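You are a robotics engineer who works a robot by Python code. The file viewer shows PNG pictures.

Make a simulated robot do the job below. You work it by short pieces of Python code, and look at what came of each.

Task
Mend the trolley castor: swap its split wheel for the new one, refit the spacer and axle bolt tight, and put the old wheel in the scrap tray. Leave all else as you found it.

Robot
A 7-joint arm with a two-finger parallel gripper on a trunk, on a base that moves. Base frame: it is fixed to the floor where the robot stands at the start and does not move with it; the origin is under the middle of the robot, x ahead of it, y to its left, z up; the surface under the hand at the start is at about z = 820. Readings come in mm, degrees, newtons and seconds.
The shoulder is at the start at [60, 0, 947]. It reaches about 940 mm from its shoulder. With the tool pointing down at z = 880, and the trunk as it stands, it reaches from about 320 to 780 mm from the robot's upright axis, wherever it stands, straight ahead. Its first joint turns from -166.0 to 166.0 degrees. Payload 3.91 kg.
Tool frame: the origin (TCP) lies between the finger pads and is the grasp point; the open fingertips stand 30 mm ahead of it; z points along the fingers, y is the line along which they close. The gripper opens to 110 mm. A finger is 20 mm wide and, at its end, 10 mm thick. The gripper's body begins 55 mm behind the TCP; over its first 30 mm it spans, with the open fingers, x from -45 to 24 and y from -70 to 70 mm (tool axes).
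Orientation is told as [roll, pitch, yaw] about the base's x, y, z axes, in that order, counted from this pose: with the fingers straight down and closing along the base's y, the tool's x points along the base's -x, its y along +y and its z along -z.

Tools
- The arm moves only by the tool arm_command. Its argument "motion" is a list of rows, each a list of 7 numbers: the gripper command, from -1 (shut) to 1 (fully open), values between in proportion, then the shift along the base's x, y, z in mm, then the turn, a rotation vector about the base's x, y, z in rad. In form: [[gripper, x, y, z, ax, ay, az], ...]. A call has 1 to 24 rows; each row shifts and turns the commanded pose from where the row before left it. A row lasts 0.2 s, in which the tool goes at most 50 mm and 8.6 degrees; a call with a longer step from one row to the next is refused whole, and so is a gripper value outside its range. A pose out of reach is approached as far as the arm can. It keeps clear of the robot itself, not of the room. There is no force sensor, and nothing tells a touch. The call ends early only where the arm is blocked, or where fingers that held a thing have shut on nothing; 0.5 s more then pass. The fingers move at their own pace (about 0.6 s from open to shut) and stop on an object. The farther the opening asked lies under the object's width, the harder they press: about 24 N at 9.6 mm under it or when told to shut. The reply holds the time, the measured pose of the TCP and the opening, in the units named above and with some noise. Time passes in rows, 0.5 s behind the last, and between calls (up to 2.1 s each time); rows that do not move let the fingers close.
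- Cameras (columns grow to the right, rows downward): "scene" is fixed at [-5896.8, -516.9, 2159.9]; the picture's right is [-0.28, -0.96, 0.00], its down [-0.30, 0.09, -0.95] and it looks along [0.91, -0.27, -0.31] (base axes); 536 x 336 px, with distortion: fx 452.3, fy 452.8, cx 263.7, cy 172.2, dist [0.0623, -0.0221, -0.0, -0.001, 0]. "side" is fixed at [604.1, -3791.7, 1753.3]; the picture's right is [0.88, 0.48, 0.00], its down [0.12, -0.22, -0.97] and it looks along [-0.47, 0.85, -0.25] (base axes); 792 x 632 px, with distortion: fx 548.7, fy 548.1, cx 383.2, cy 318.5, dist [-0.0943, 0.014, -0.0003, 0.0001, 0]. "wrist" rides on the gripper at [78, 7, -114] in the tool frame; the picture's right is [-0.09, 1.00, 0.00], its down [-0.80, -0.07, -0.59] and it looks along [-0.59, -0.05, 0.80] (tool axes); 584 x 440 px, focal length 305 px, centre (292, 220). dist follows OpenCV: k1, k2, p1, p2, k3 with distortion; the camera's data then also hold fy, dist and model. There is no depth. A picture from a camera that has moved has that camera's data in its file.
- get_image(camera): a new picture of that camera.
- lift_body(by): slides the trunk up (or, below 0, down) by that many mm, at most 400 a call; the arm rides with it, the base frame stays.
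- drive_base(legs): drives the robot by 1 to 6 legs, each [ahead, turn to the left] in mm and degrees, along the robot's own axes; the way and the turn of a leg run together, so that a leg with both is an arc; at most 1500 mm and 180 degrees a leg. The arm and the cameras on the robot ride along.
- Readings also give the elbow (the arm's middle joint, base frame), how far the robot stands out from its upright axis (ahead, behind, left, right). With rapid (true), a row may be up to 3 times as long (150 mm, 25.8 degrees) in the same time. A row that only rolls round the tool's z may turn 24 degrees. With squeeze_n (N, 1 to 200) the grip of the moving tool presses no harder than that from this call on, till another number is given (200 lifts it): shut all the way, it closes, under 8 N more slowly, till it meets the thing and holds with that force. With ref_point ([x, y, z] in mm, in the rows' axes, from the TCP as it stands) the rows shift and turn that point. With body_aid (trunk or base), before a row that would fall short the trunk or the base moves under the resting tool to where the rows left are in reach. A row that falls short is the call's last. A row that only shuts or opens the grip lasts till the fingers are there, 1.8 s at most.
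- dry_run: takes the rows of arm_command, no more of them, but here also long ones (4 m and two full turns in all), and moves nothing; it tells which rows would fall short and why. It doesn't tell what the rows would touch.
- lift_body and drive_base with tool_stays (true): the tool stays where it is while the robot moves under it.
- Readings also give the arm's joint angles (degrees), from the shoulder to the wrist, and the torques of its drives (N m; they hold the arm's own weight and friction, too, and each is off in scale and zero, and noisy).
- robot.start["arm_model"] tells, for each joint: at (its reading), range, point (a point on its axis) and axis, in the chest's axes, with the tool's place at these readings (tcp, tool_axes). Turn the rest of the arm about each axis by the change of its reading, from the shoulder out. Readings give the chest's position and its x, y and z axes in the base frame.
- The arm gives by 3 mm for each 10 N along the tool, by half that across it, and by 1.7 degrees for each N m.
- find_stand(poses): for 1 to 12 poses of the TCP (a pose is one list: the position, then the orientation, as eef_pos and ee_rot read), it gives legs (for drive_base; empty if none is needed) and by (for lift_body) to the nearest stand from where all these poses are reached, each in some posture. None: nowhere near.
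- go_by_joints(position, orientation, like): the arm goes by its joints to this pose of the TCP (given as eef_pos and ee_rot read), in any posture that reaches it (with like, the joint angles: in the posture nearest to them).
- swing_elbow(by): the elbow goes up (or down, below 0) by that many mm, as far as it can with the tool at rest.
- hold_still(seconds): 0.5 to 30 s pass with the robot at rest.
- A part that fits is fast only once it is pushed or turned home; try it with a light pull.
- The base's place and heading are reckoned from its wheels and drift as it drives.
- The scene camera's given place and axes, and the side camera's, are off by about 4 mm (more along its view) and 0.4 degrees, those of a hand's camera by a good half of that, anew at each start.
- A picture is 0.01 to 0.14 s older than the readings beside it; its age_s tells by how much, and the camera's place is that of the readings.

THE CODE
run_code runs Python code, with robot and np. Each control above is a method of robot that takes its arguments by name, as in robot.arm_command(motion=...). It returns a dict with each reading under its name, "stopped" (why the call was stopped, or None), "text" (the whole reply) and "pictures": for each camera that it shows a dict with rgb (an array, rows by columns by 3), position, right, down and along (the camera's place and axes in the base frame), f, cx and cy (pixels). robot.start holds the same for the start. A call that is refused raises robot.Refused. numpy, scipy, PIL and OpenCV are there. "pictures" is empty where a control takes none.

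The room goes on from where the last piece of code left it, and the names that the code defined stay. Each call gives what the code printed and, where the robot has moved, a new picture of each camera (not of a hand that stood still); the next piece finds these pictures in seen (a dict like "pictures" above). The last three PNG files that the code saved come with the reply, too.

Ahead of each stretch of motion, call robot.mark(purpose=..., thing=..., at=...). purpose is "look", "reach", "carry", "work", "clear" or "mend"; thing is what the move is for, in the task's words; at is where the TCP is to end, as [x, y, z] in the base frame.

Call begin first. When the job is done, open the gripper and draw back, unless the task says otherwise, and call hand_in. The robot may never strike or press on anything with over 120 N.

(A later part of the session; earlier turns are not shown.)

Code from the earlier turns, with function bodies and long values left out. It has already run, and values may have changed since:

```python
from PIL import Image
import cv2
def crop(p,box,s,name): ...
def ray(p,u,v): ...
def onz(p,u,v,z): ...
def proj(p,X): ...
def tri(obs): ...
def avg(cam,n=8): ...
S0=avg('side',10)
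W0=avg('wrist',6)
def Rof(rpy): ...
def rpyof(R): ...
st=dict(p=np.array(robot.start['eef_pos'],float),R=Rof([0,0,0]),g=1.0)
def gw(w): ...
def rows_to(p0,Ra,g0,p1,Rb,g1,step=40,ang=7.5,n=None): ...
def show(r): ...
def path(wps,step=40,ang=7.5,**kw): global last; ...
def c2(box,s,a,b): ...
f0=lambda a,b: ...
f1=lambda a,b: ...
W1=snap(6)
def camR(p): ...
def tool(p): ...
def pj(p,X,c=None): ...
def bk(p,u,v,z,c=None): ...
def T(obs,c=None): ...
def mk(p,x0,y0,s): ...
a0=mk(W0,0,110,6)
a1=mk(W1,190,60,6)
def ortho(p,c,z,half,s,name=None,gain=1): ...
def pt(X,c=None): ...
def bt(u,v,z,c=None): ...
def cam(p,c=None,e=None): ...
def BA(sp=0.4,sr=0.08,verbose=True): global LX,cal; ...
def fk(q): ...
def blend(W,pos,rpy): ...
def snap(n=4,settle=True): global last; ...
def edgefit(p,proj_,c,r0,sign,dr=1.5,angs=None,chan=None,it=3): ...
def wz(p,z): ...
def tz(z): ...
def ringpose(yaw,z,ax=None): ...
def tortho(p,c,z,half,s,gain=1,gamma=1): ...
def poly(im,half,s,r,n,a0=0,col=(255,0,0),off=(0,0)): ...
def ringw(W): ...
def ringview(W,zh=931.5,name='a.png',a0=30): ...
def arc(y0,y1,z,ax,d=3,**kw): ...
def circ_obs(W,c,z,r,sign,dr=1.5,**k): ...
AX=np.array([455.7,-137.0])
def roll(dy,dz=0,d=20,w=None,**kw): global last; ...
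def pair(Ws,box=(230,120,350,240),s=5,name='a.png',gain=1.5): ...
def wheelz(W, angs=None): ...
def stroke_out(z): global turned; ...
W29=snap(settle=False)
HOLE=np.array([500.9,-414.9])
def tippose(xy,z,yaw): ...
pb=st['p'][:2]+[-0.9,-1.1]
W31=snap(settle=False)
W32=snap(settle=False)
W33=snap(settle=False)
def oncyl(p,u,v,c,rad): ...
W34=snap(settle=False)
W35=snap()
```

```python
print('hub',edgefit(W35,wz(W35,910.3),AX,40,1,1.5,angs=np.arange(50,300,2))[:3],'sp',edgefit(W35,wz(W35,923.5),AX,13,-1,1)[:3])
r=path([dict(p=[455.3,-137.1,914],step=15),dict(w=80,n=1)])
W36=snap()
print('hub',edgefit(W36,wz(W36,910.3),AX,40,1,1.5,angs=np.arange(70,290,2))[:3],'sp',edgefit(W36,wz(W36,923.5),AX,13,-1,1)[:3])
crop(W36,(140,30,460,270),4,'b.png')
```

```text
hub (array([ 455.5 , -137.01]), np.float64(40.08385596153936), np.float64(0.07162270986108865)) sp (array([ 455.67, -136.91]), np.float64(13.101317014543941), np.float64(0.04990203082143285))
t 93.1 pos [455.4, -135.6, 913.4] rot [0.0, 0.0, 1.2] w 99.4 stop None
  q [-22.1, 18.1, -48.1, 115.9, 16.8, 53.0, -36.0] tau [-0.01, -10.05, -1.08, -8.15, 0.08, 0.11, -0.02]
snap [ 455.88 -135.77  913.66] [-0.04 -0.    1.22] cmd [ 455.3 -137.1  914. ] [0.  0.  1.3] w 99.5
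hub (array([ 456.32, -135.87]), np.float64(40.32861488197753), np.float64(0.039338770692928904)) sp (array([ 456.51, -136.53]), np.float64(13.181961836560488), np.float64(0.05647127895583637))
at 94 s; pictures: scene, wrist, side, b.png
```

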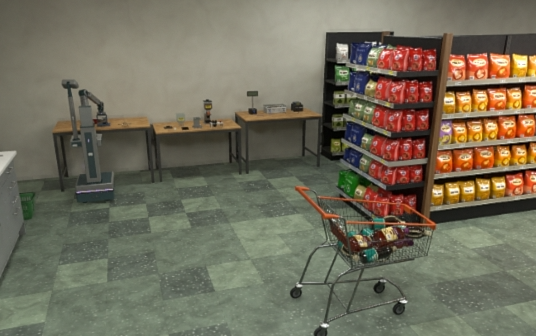

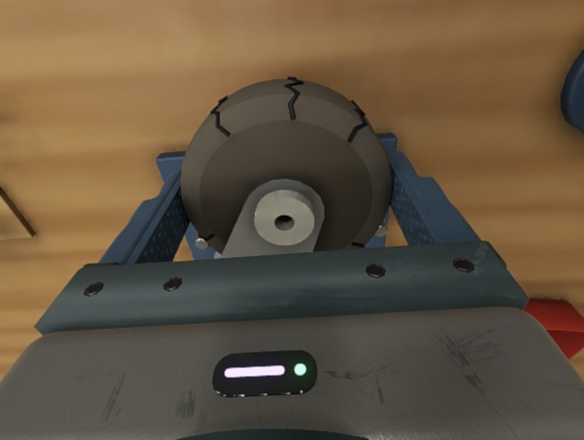

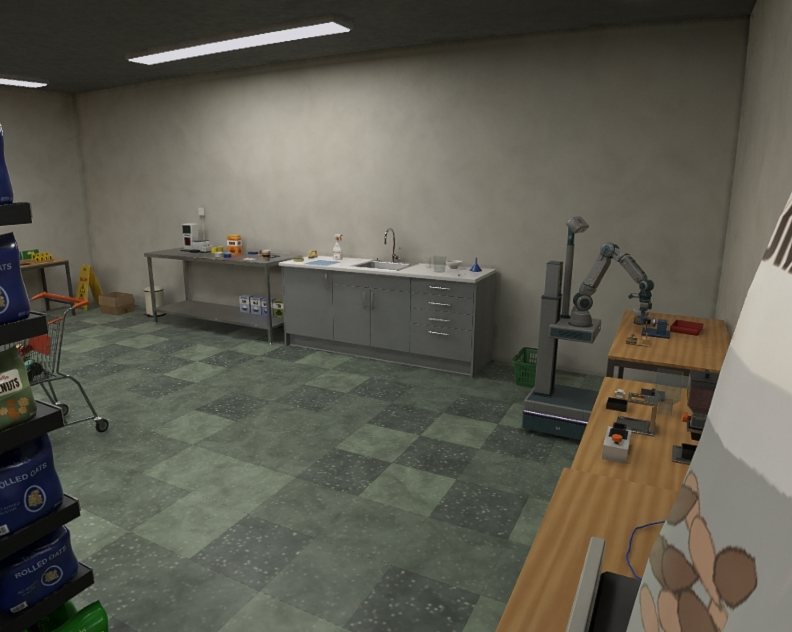

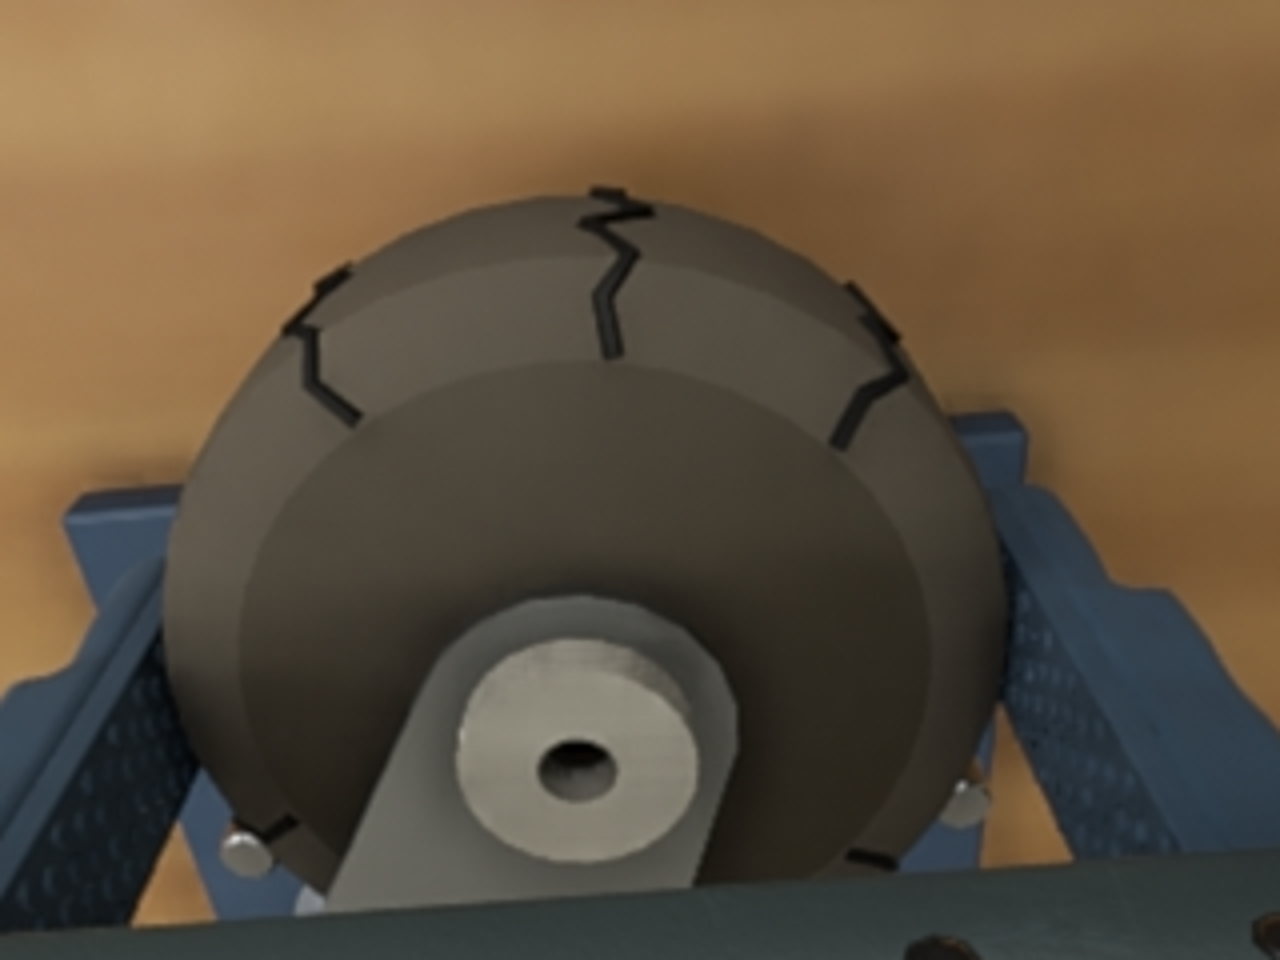

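```python
U=np.array([np.cos(np.radians(1.3)),np.sin(np.radians(1.3))]); pw=np.array([455.3,-137.1])
robot.mark(purpose='work',thing='slide the split wheel out of the fork',at=[375.3,-138.9,915])
r=path([dict(p=[*(pw-12*U),914.8],step=4)])
W37=snap(settle=False)
if last['eef_pos'][0]<446:
    r=path([dict(p=[*(pw-80*U),915],step=12)])
W38=snap()
pair([W37,W38],box=(160,50,420,280),s=2.5,gain=1.2)
```

```text
t 95.2 pos [443.1, -136.6, 913.6] rot [0.0, 0.0, 1.2] w 99.5 stop None
  q [-22.5, 16.4, -48.7, 117.8, 15.6, 52.3, -35.7] tau [0.21, -9.92, -1.45, -9.66, -0.11, 0.17, 0.01]
snap [ 443.54 -136.79  913.79] [0.04 0.04 1.18] cmd [ 443.3  -137.37  914.8 ] [0.  0.  1.3] w 99.5
t 96.9 pos [376.0, -140.2, 913.6] rot [0.0, 0.0, 1.2] w 99.5 stop None
  q [-25.8, 5.2, -51.8, 128.6, 5.5, 48.3, -30.6] tau [0.89, -5.86, 0.11, -9.63, 0.06, 0.12, -0.05]
snap [ 376.56 -139.95  914.17] [-0.    0.06  1.23] cmd [ 375.32 -138.91  915.  ] [0.  0.  1.3] w 99.5
at 97 s; pictures: scene, wrist, side, a.png
```

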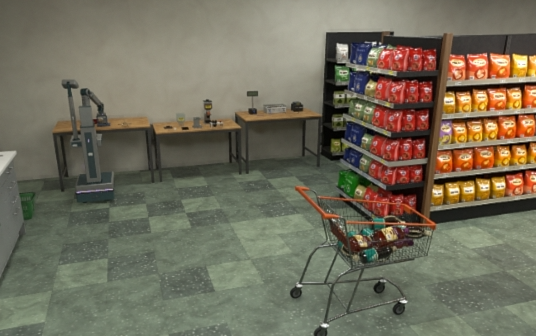

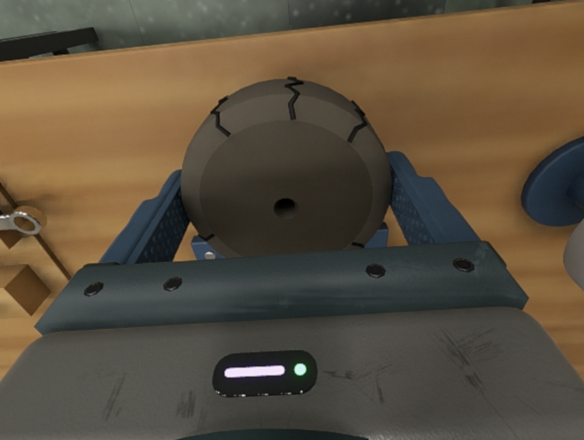

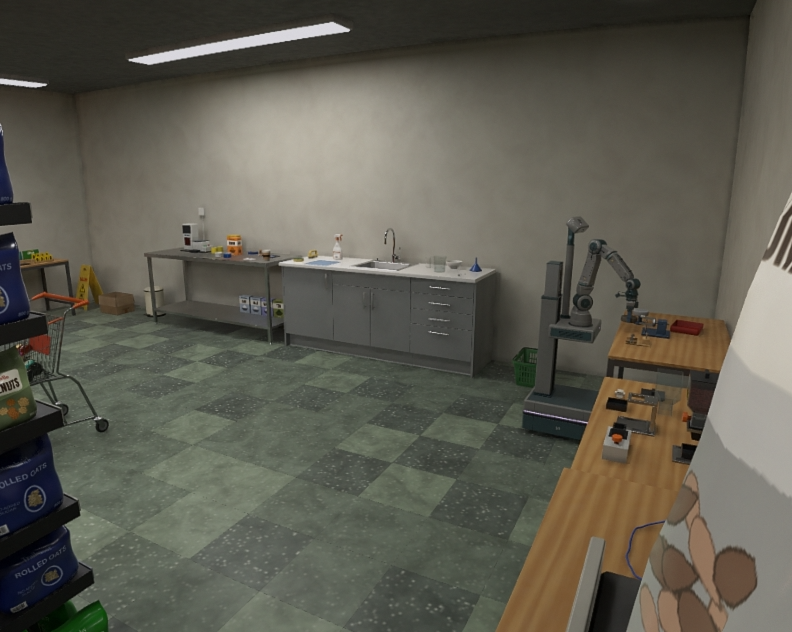

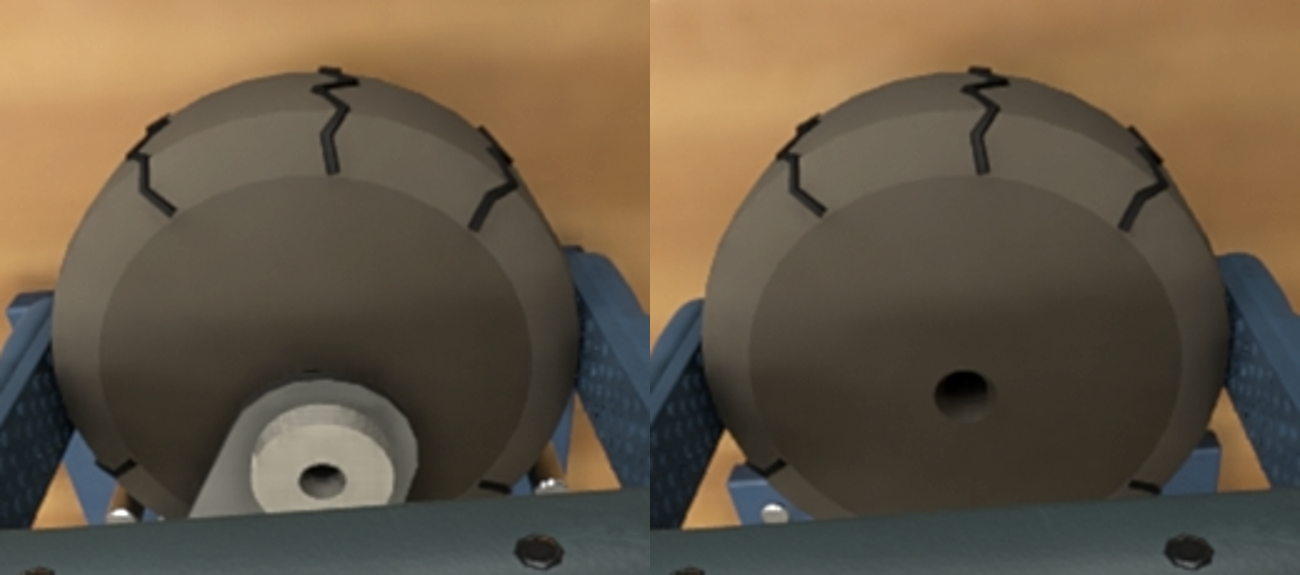

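```python
OLD=edgefit(W38,tz(3.4),[0,0],40.3,1,1.5,angs=np.arange(-110,110,2))[:3]; print('old hub in tool',OLD)
A=bk(W29,345/4,452/4,858); B=bk(W29,197/4,985/4,858); A2=bk(W29,0,275/4,858); print(A,B,A2)
d=(A2-A)/np.linalg.norm(A2-A)
off=np.array([615+655/12-.5,300+445/12-.5])-proj(S0,LX['plate3'])[0]; print('off',off)
im=np.array(Image.fromarray(S0['rgb']).crop((615,300,715,355)).resize((1200,660),Image.BICUBIC))
for L in (0,140,160,180):
    q=(proj(S0,[A+d*L,B+d*L])+off+.5-[615,300])*12; cv2.line(im,tuple(q[0].astype(int)),tuple(q[1].astype(int)),(0,255,0),1)
Image.fromarray(im).save('a.png')
print(robot.dry_run(motion=[[st['g'],0,30,70,0,0,0],[st['g'],338,146,-20,0,0,-0.18],[st['g'],0,0,-105,0,0,0]])['text'])
```

```text
old hub in tool (array([-0.48, -0.1 ]), np.float64(40.35950732816454), np.float64(0.06713919035005844))
[624.12 -48.29 858.  ] [656.26 148.36 858.  ] [693.6  -57.33 858.  ]
off [ 0.08 -1.71]
every row is in reach
at 97 s; pictures: scene, wrist, side, a.png
```

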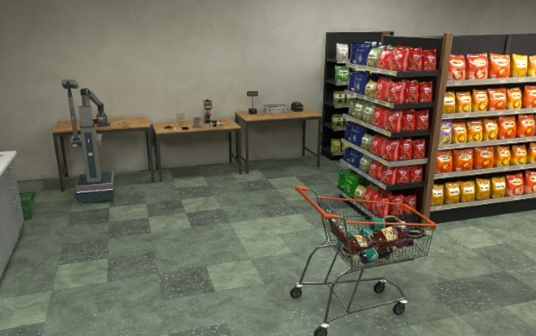

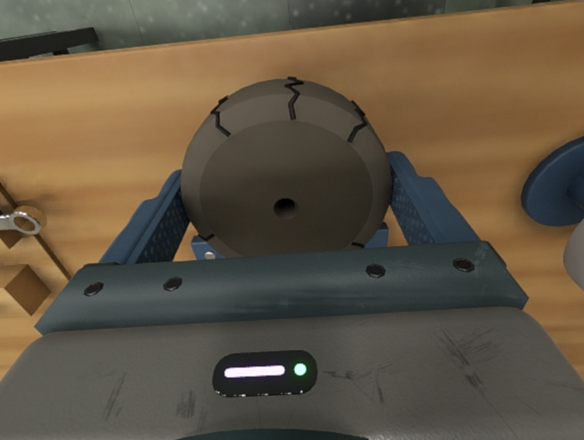

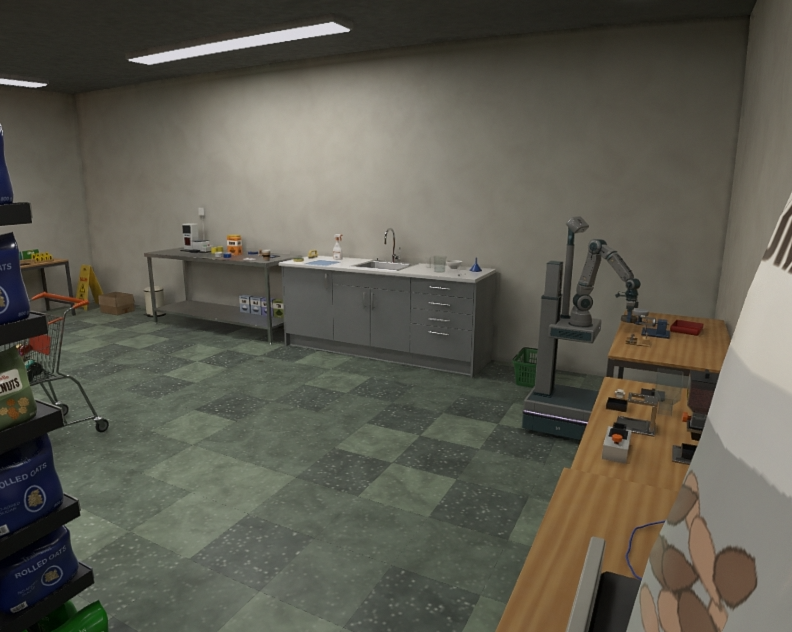

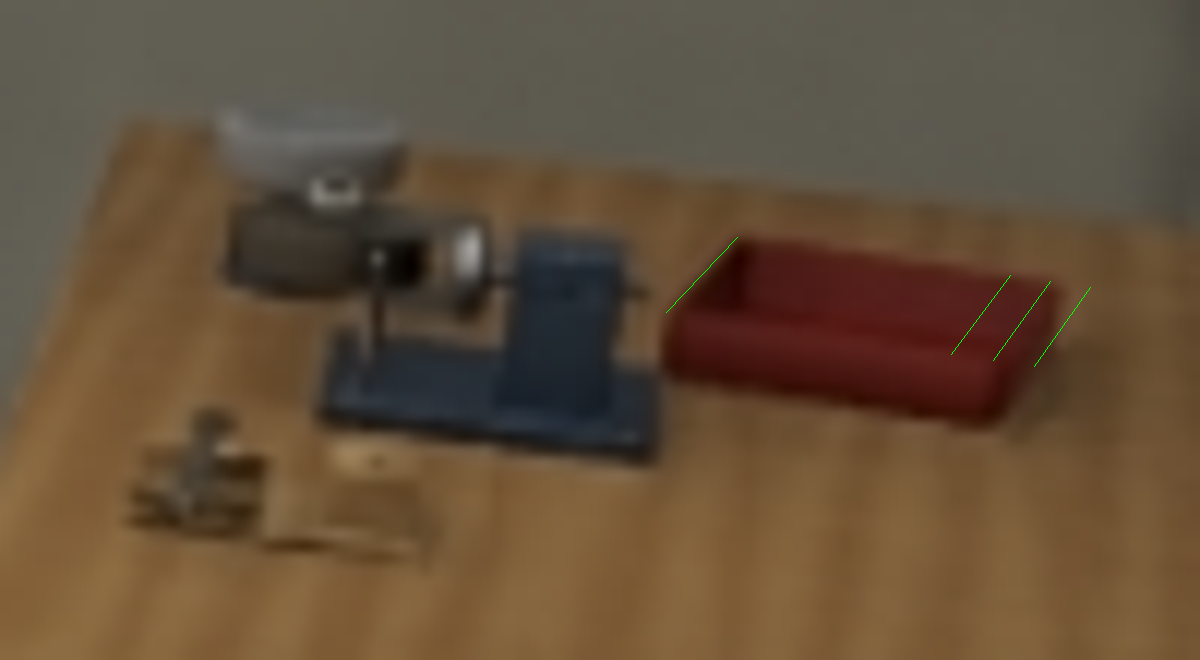

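```python
robot.mark(purpose='carry',thing='old wheel to the scrap tray',at=[718,37,859])
r=path([dict(p=[375,-128,950],step=25),dict(p=[400,-90,982],step=35),dict(p=[560,-10,982],rpy=[0,0,-4],step=45),dict(p=[690,32,945],rpy=[0,0,-8],step=45),dict(p=[718,37,905],step=30)])
W39=snap(settle=False)
ortho(W39,(720,38),858,(130,150),3.5,'a.png');
```

```text
t 100.6 pos [719.7, 36.8, 903.3] rot [-0.1, 0.3, -8.2] w 99.5 stop None
  q [-19.0, 53.6, -36.0, 55.7, 28.8, 78.6, -2.5] tau [0.02, -20.95, -2.92, -9.43, 0.05, 0.0, -0.04]
snap [719.19  36.73 904.03] [-0.12  0.28 -8.16] cmd [718.  37. 905.] [ 0.  0. -8.] w 99.5
at 101 s; pictures: scene, wrist, side, a.png
```

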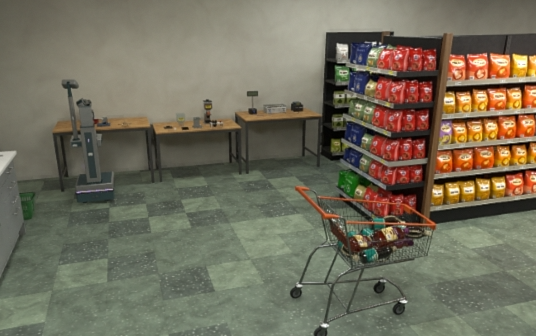

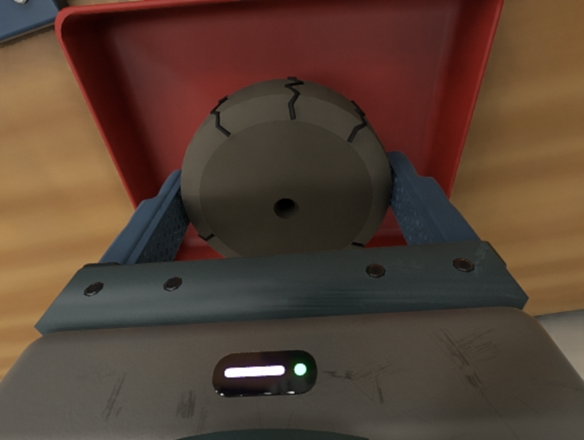

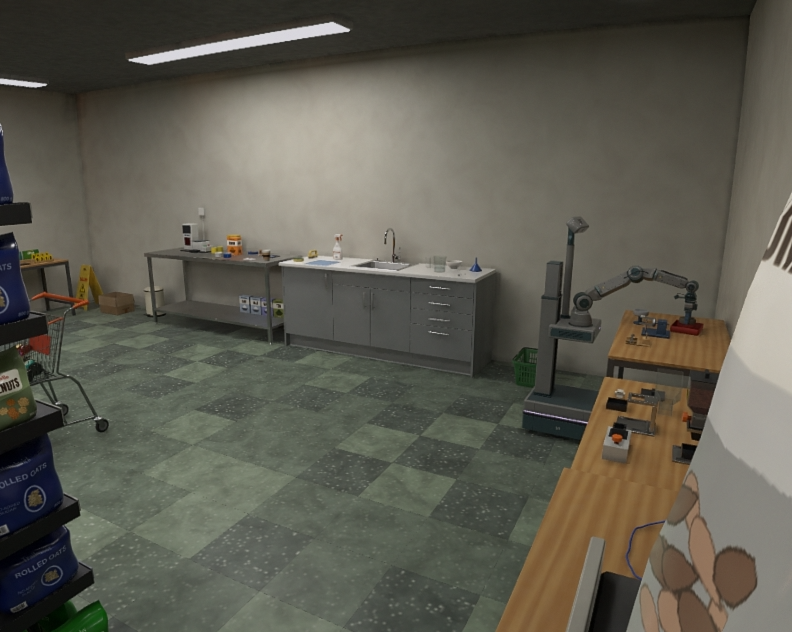

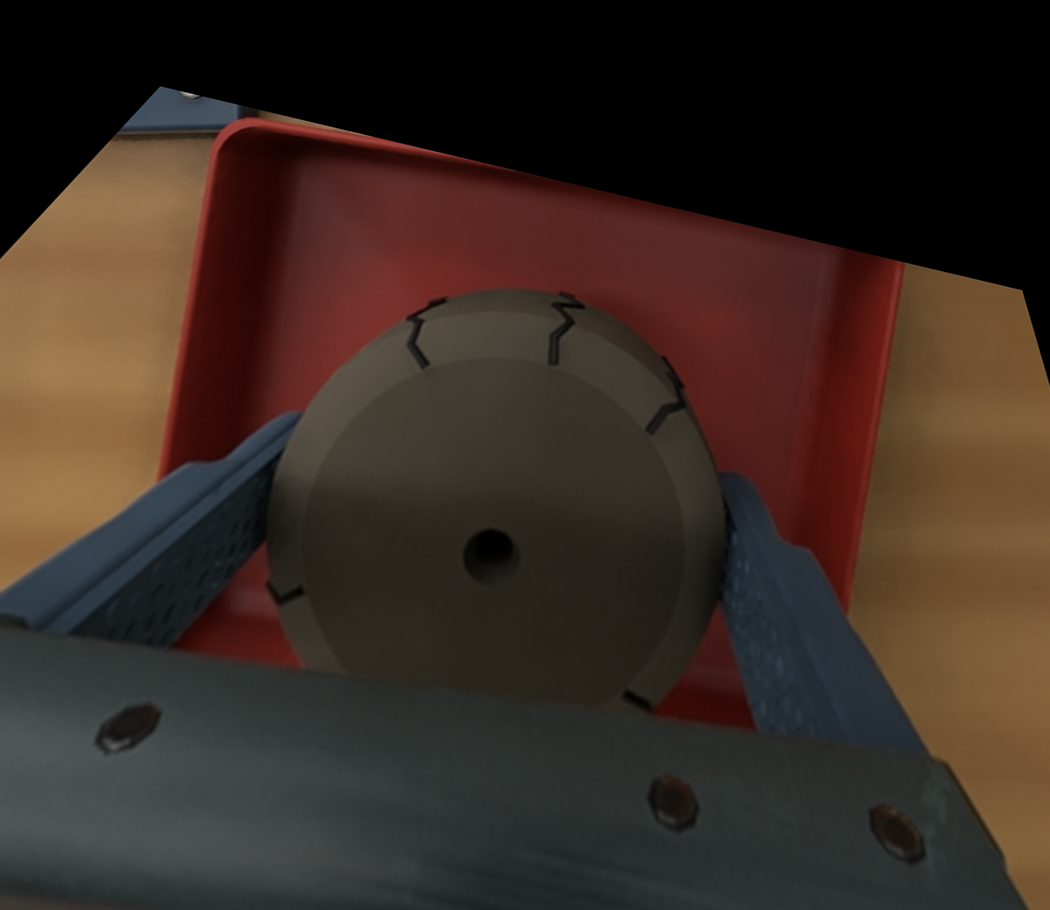

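```python
r=path([dict(p=[718,37,868],step=19),dict(p=[718,37,859],step=4.5)])
```

```text
t 101.6 pos [718.7, 37.8, 859.9] rot [-0.1, 0.2, -8.2] w 99.5 stop None
  q [-19.3, 55.4, -34.7, 59.6, 29.3, 73.0, -3.4] tau [0.49, -20.47, -2.56, -8.14, -0.01, -0.05, -0.03]
at 102 s; pictures: scene, wrist, side
```

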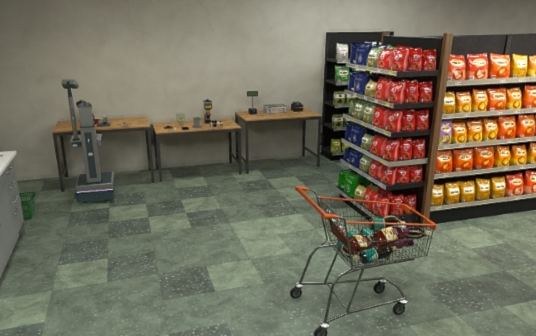

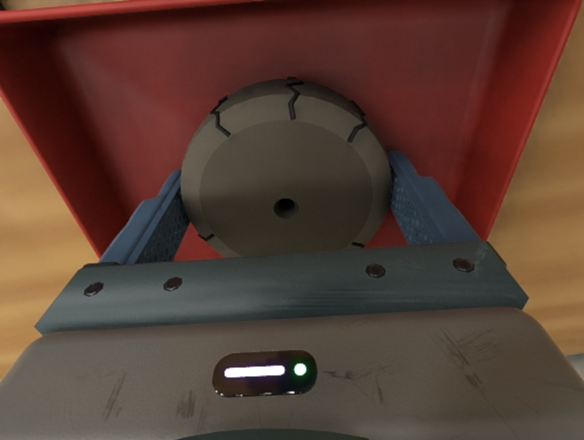

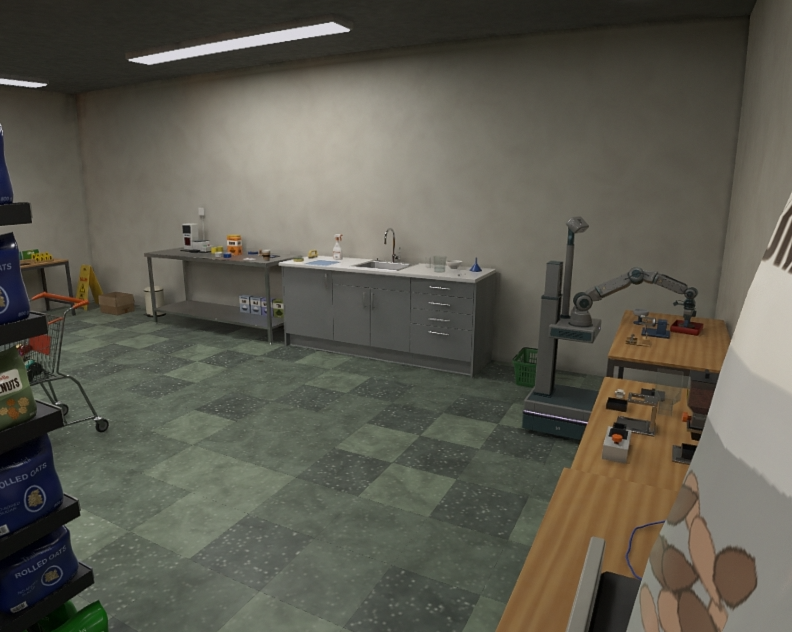

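```python
r=path([dict(p=[718,37,858.3],n=1),dict(w=110,n=1)])
W40=snap(settle=False)
NW=np.array([430.9,82.7])
robot.mark(purpose='reach',thing='new wheel',at=[430.6,82.7,914])
r=path([dict(p=[718,37,905],step=25),dict(p=[680,43,950]),dict(p=[540,66,978],rpy=[0,0,-2],step=45),dict(p=[450,80,975],rpy=[0,0,1.3]),dict(p=[*NW,956],step=16)])
W41=snap()
print('hub',[edgefit(W,wz(W,910.3),NW,40,1,1.5)[:3] for W in (W0,W1,W41)],'bore',edgefit(W41,wz(W41,910.3),NW,5.4,1,1)[:3])
pair([W40,W41],box=(160,50,420,280),s=2.5,gain=1.2)
```

```text
t 102.3 pos [718.7, 35.3, 857.9] rot [-0.1, 0.2, -8.2] w 110.0 stop None
  q [-19.3, 55.4, -34.7, 59.9, 29.3, 72.7, -3.6] tau [0.68, -19.92, -2.97, -9.07, -0.14, 0.12, 0.08]
snap [718.64  36.38 857.98] [-0.06  0.19 -8.16] cmd [718.   37.  858.3] [ 0.  0. -8.] w 110.0
t 105.4 pos [431.0, 83.3, 956.6] rot [0.1, -0.2, 1.0] w 110.0 stop None
  q [-53.2, 5.9, -43.0, 119.2, 5.0, 56.3, 6.4] tau [0.63, -6.98, -0.12, -9.45, 0.04, 0.15, -0.08]
snap [430.88  83.15 955.87] [ 0.17 -0.15  1.13] cmd [430.9  82.7 956. ] [0.  0.  1.3] w 110.0
hub [(array([431.28,  82.54]), np.float64(39.94847134515853), np.float64(0.07824025526759115)), (array([430.93,  83.08]), np.float64(39.961196404894146), np.float64(0.07416950489661644)), (array([431.13,  82.96]), np.float64(40.09935638956898), np.float64(0.03863940571625335))] bore (array([432.41,  82.32]), np.float64(5.420161625447552), np.float64(0.13293824881766625))
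at 106 s; pictures: scene, wrist, side, a.png
```

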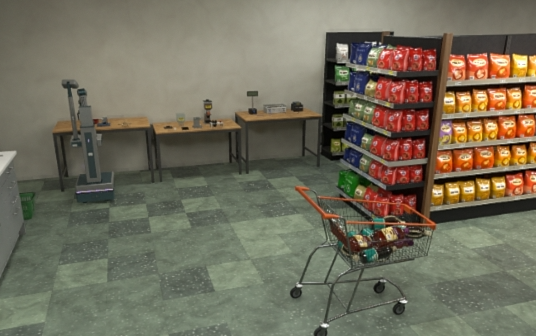

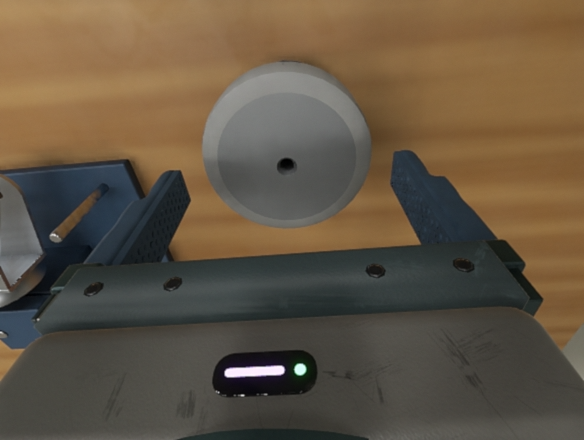

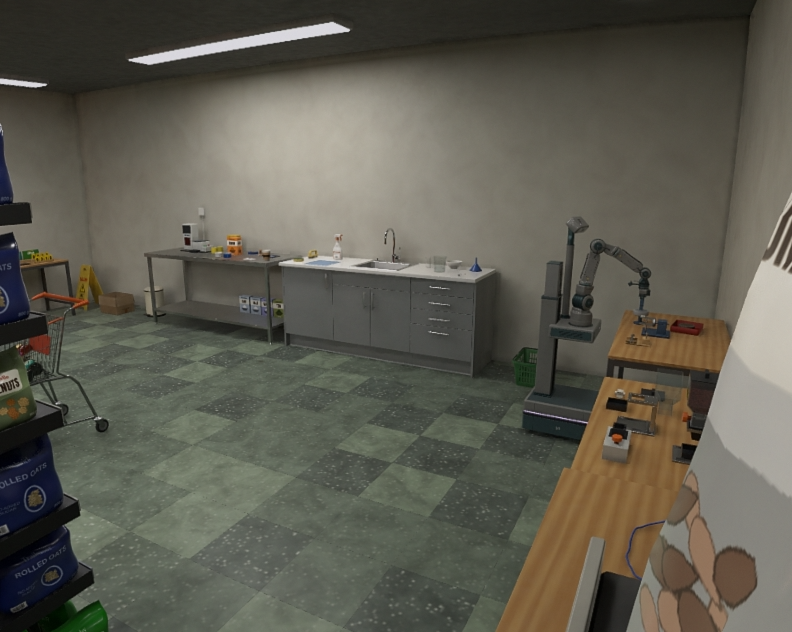

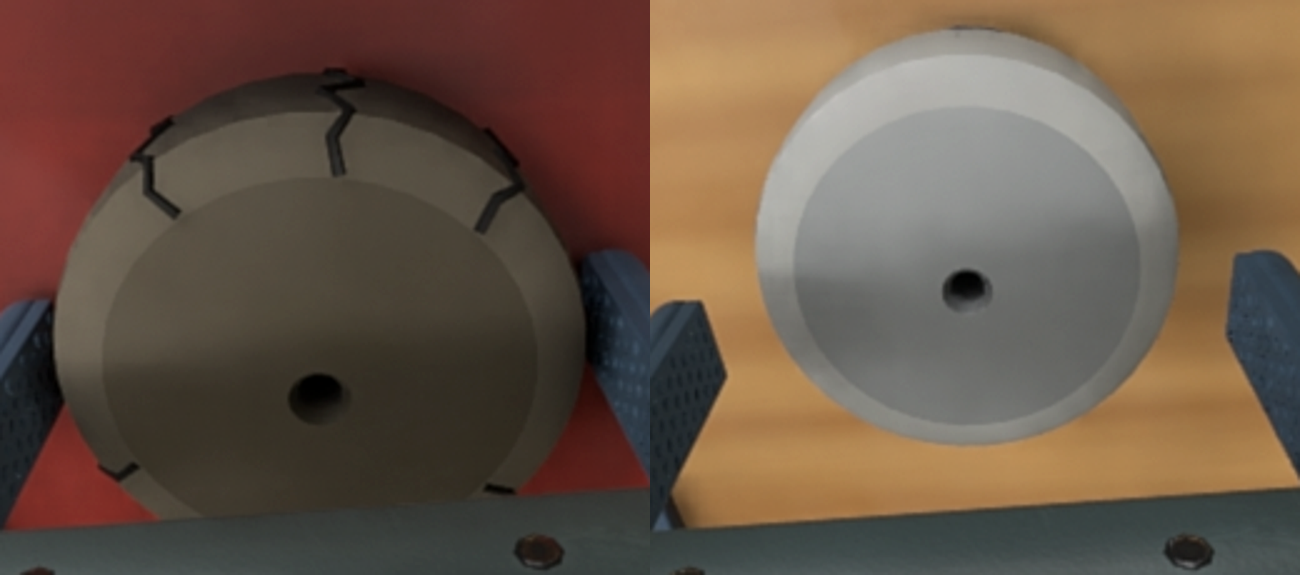

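```python
r=path([dict(p=[430.7,82.6,914],step=15),dict(w=80,n=1)])
W42=snap(settle=False)
print('old',OLD,'new',edgefit(W42,tz(3.4),[0,0],40.3,1,1.5,angs=np.arange(-110,110,2))[:3])
pair([W38,W42],box=(160,50,420,280),s=2.5,gain=1.2)
```

```text
t 107.7 pos [430.7, 84.0, 913.8] rot [0.0, -0.2, 1.1] w 99.7 stop None
  q [-50.9, 10.3, -41.8, 122.8, 9.0, 49.7, 2.6] tau [0.56, -7.97, -0.29, -8.84, 0.09, 0.0, 0.0]
snap [430.89  84.4  913.88] [ 0.03 -0.16  1.2 ] cmd [430.7  82.6 914. ] [0.  0.  1.3] w 99.7
old (array([-0.48, -0.1 ]), np.float64(40.35950732816454), np.float64(0.06713919035005844)) new (array([-0.63, -0.07]), np.float64(40.13472524506181), np.float64(0.04060803172141192))
at 108 s; pictures: scene, wrist, side, a.png
```

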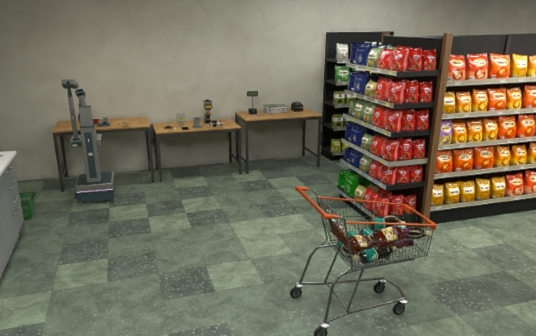

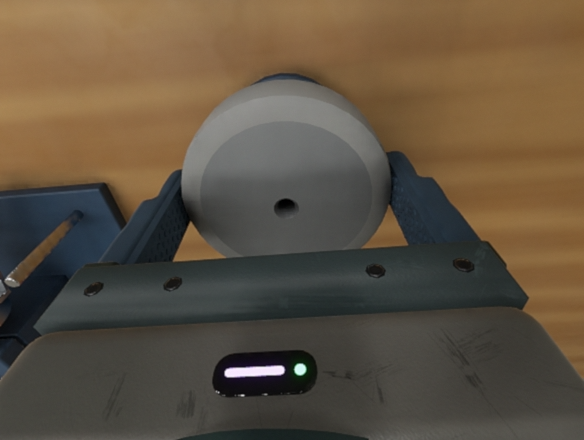

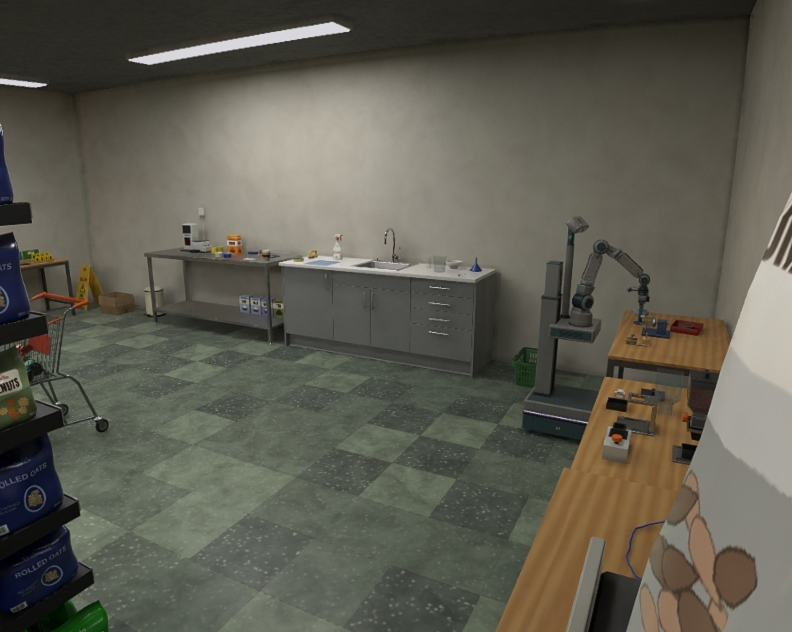

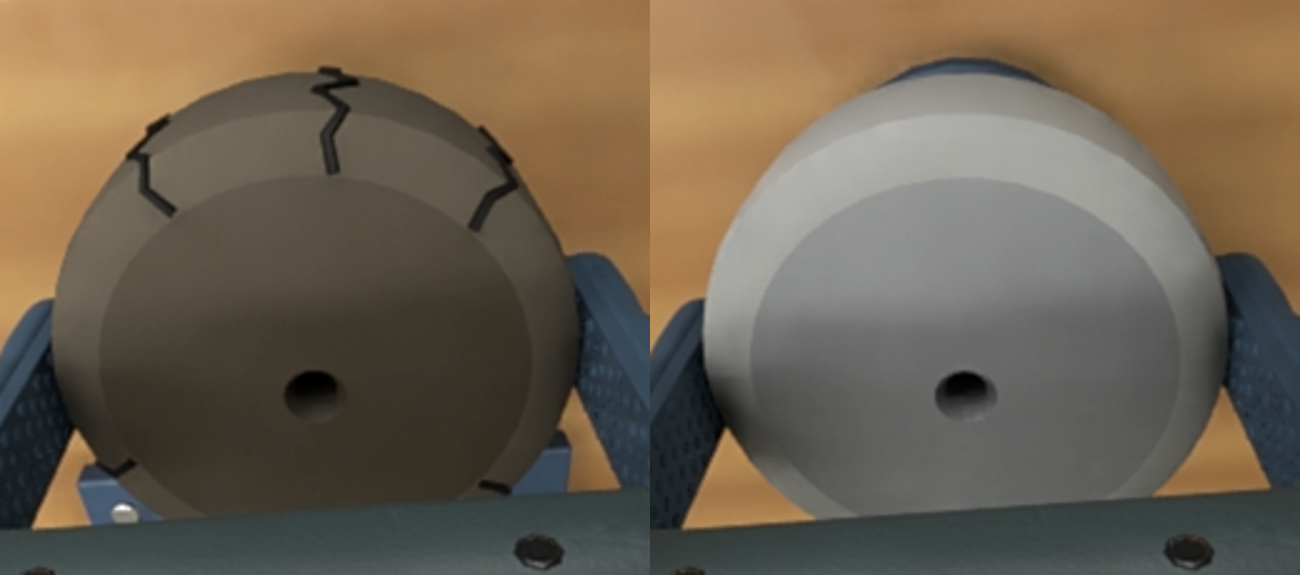

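```python
robot.mark(purpose='carry',thing='new wheel into the fork',at=[455.3,-137.1,914.5])
r=path([dict(p=[430.7,82.6,942],step=14),dict(p=[405,30,948]),dict(p=[372,-90,930]),dict(p=[370,-130,919],step=25),dict(p=[*(pw-78*U),916.2],step=10)])
W43=snap()
print('new',edgefit(W43,tz(3.4),[0,0],40.3,1,1.5,angs=np.arange(-110,110,2))[:3])
pair([W38,W43],box=(160,50,420,280),s=2.5,gain=1.2)
S1=avg('side',6); crop(S1,(615,295,685,345),14,'b.png')
```

```text
t 110.6 pos [378.0, -137.7, 915.7] rot [0.1, -0.2, 1.0] w 99.7 stop None
  q [-35.6, 6.7, -62.3, 128.3, 8.2, 48.8, -33.1] tau [0.1, -5.54, -0.26, -8.97, -0.13, -0.05, 0.01]
snap [ 378.03 -137.21  915.27] [ 0.13 -0.15  1.18] cmd [ 377.32 -138.87  916.2 ] [0.  0.  1.3] w 99.7
new (array([-0.62, -0.06]), np.float64(40.111797834391155), np.float64(0.04168598946337099))
at 111 s; pictures: scene, wrist, side, a.png, b.png
```

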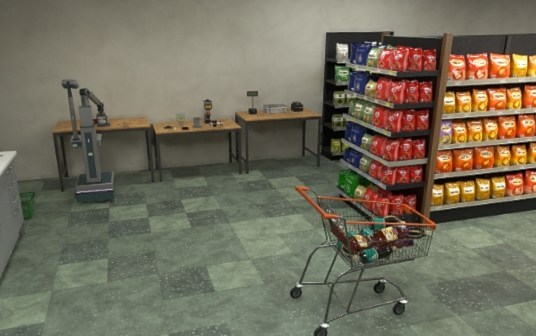

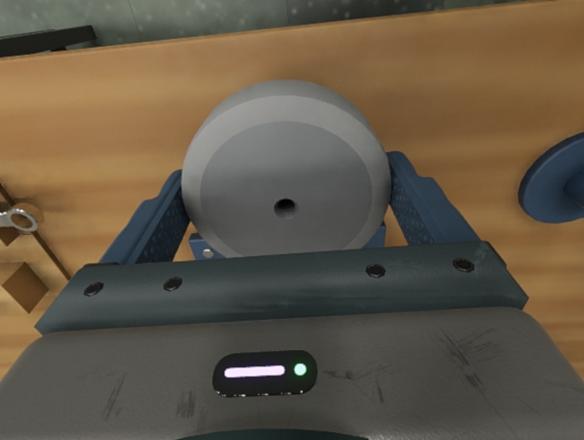

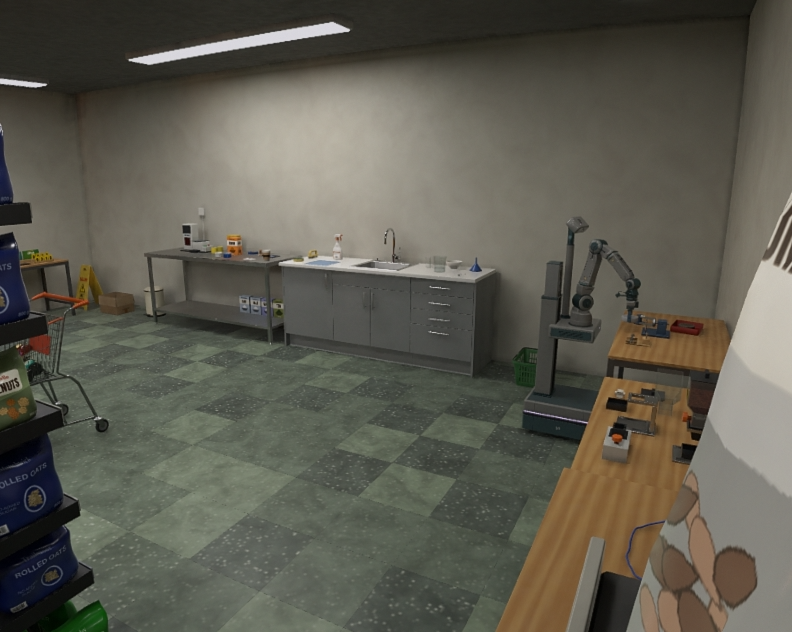

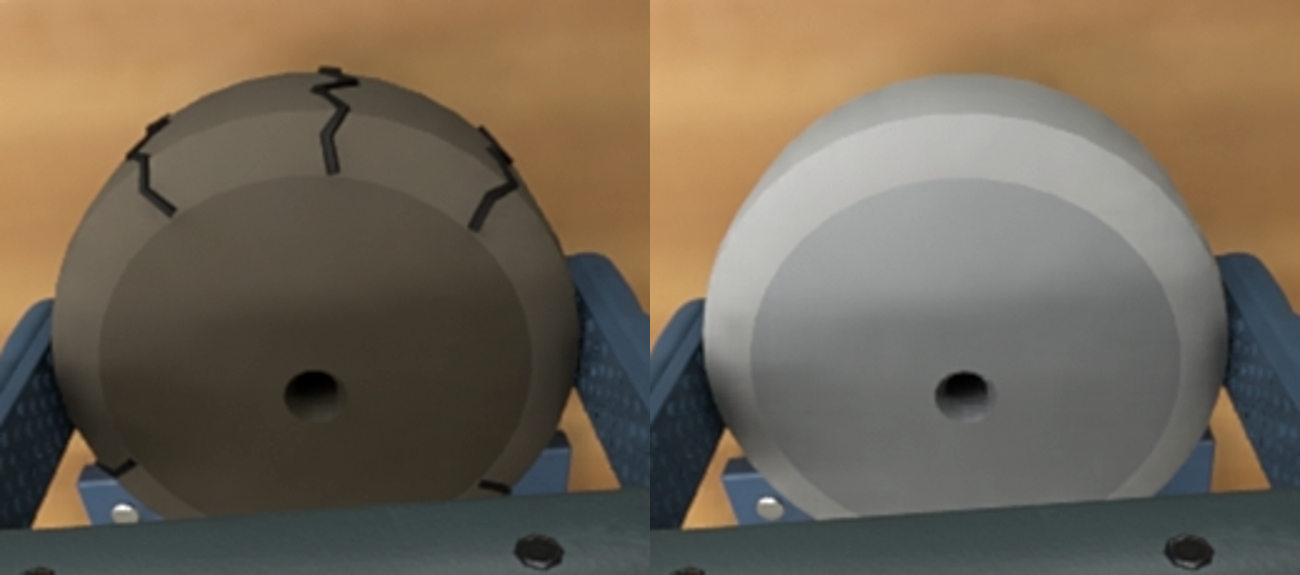

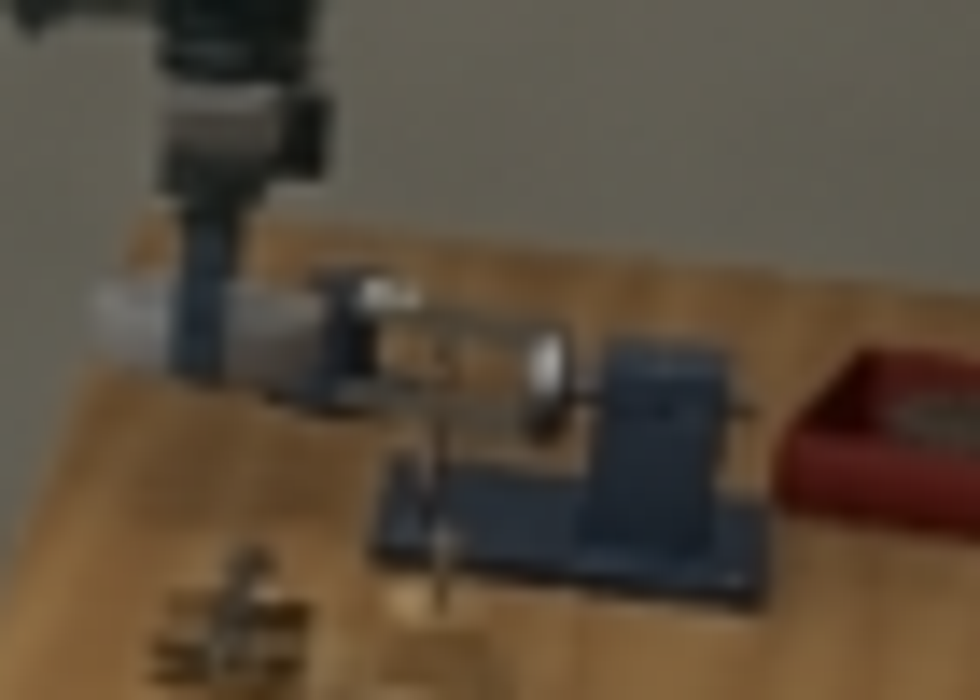

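```python
r=path([dict(p=[*(pw-60*U),916.2],step=4.5)])
if last['eef_pos'][0]>392.5 and not last['stopped']:
    r=path([dict(p=[*(pw-40*U),916.2],step=7)])
    if last['eef_pos'][0]>412.5 and not last['stopped']:
        r=path([dict(p=[*(pw-5*U),916.0],step=9)])
W44=snap()
def hubsp(W):
    h=edgefit(W,tz(3.4),[0,0],40.3,1,1.5,angs=np.arange(-110,110,2)); zt=W['tl'][0][2]-923.5
    c0=(W['tl'][1].T@(np.r_[AX,923.5]-W['tl'][0]))[:2]
    s=edgefit(W,tz(zt),c0,13.1,-1,1.2,chan=(1,1,-2),angs=np.arange(80,280,3)); b=edgefit(W,tz(zt),c0,4.3,1,1.2)
    print('hub',h[:3],'spacer',s[:3],'bore',b[:3])
hubsp(W36);hubsp(W44)
pair([W36,W44],box=(160,50,420,280),s=2.5,gain=1.2)
```

```text
t 112.2 pos [396.7, -137.7, 914.7] rot [0.1, -0.1, 1.1] w 99.7 stop None
  q [-33.2, 10.5, -60.4, 125.6, 12.2, 49.8, -35.8] tau [0.57, -6.64, -1.0, -9.2, -0.04, 0.06, -0.04]
t 113.3 pos [415.5, -136.4, 914.9] rot [0.1, -0.1, 1.0] w 99.7 stop None
  q [-30.9, 13.9, -58.3, 122.5, 15.5, 51.1, -37.6] tau [0.29, -8.15, -1.42, -8.94, -0.1, -0.06, -0.04]
t 114.5 pos [452.4, -136.2, 913.9] rot [0.1, -0.1, 1.0] w 99.7 stop None
  q [-27.3, 19.4, -54.8, 116.5, 19.8, 53.7, -39.2] tau [0.72, -10.01, -1.95, -8.88, 0.03, -0.01, -0.09]
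snap [ 452.19 -136.15  914.77] [ 0.14 -0.16  1.15] cmd [ 450.3  -137.21  916.  ] [0.  0.  1.3] w 99.7
hub (array([-0.46, -0.09]), np.float64(40.33903206209204), np.float64(0.07076002999277264)) spacer (array([-0.64, -0.74]), np.float64(13.189936886240517), np.float64(0.08718181461681063)) bore (array([-0.79, -0.77]), np.float64(4.291882989792914), np.float64(0.03271146083426979))
hub (array([-0.62, -0.06]), np.float64(40.12056486142565), np.float64(0.038363748835816835)) spacer (array([-4.49, -0.9 ]), np.float64(13.170390817575138), np.float64(0.1063418321385079)) bore (array([-4.58, -0.83]), np.float64(4.312118581783946), np.float64(0.03317369597423525))
at 115 s; pictures: scene, wrist, side, a.png
```

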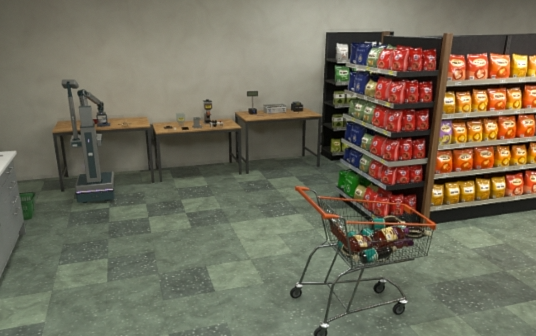

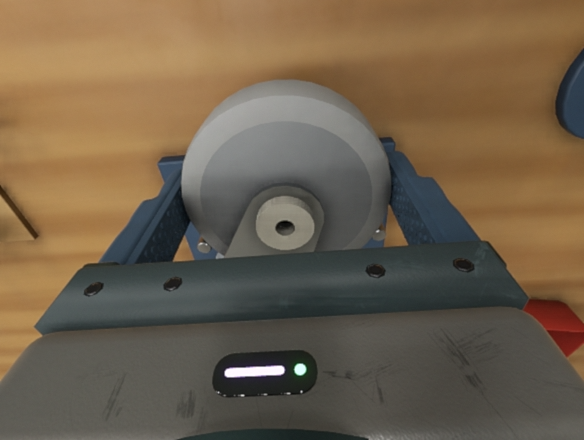

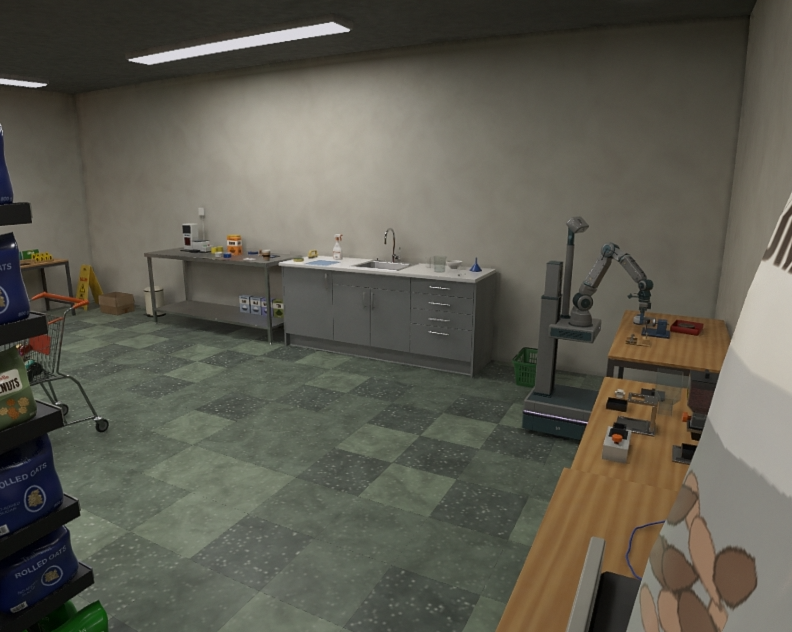

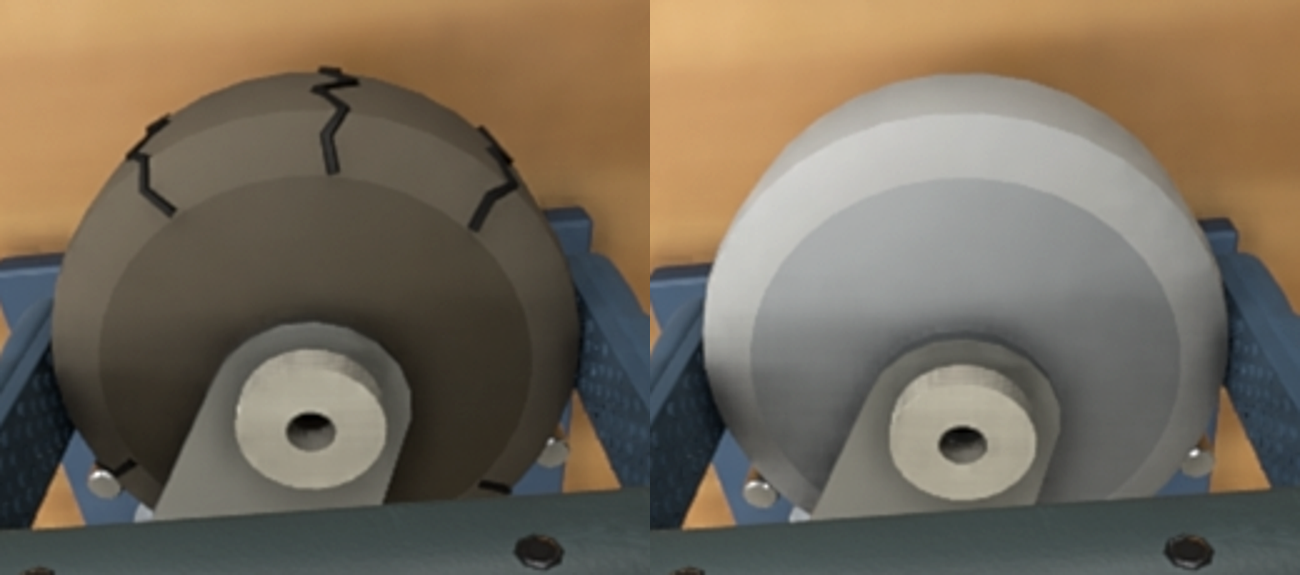

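```python
r=path([dict(p=st['p']+[3.4,-0.8,-0.7],n=2),dict(p=st['p']+[4.1,-0.9,-2.2],n=1)])
W45=snap(); hubsp(W45)
pair([W36,W45],box=(160,50,420,280),s=2.5,gain=1.2)
```

```text
t 115.8 pos [455.6, -137.7, 915.5] rot [0.1, -0.2, 1.0] w 99.7 stop None
  q [-26.7, 19.9, -54.5, 116.0, 20.3, 53.8, -39.5] tau [0.93, -8.42, -1.48, -8.07, 0.15, -0.38, -0.07]
snap [ 455.29 -136.66  914.43] [ 0.04 -0.16  1.08] cmd [ 454.4  -138.11  913.8 ] [0.  0.  1.3] w 99.7
hub (array([-0.64, -0.06]), np.float64(40.131520492006445), np.float64(0.03859593356056479)) spacer (array([-1.69,  0.09]), np.float64(13.12946586088505), np.float64(0.122231289072122)) bore (array([-1.68,  0.02]), np.float64(4.308115444855071), np.float64(0.031281058200804956))
at 116 s; pictures: scene, wrist, side, a.png
```

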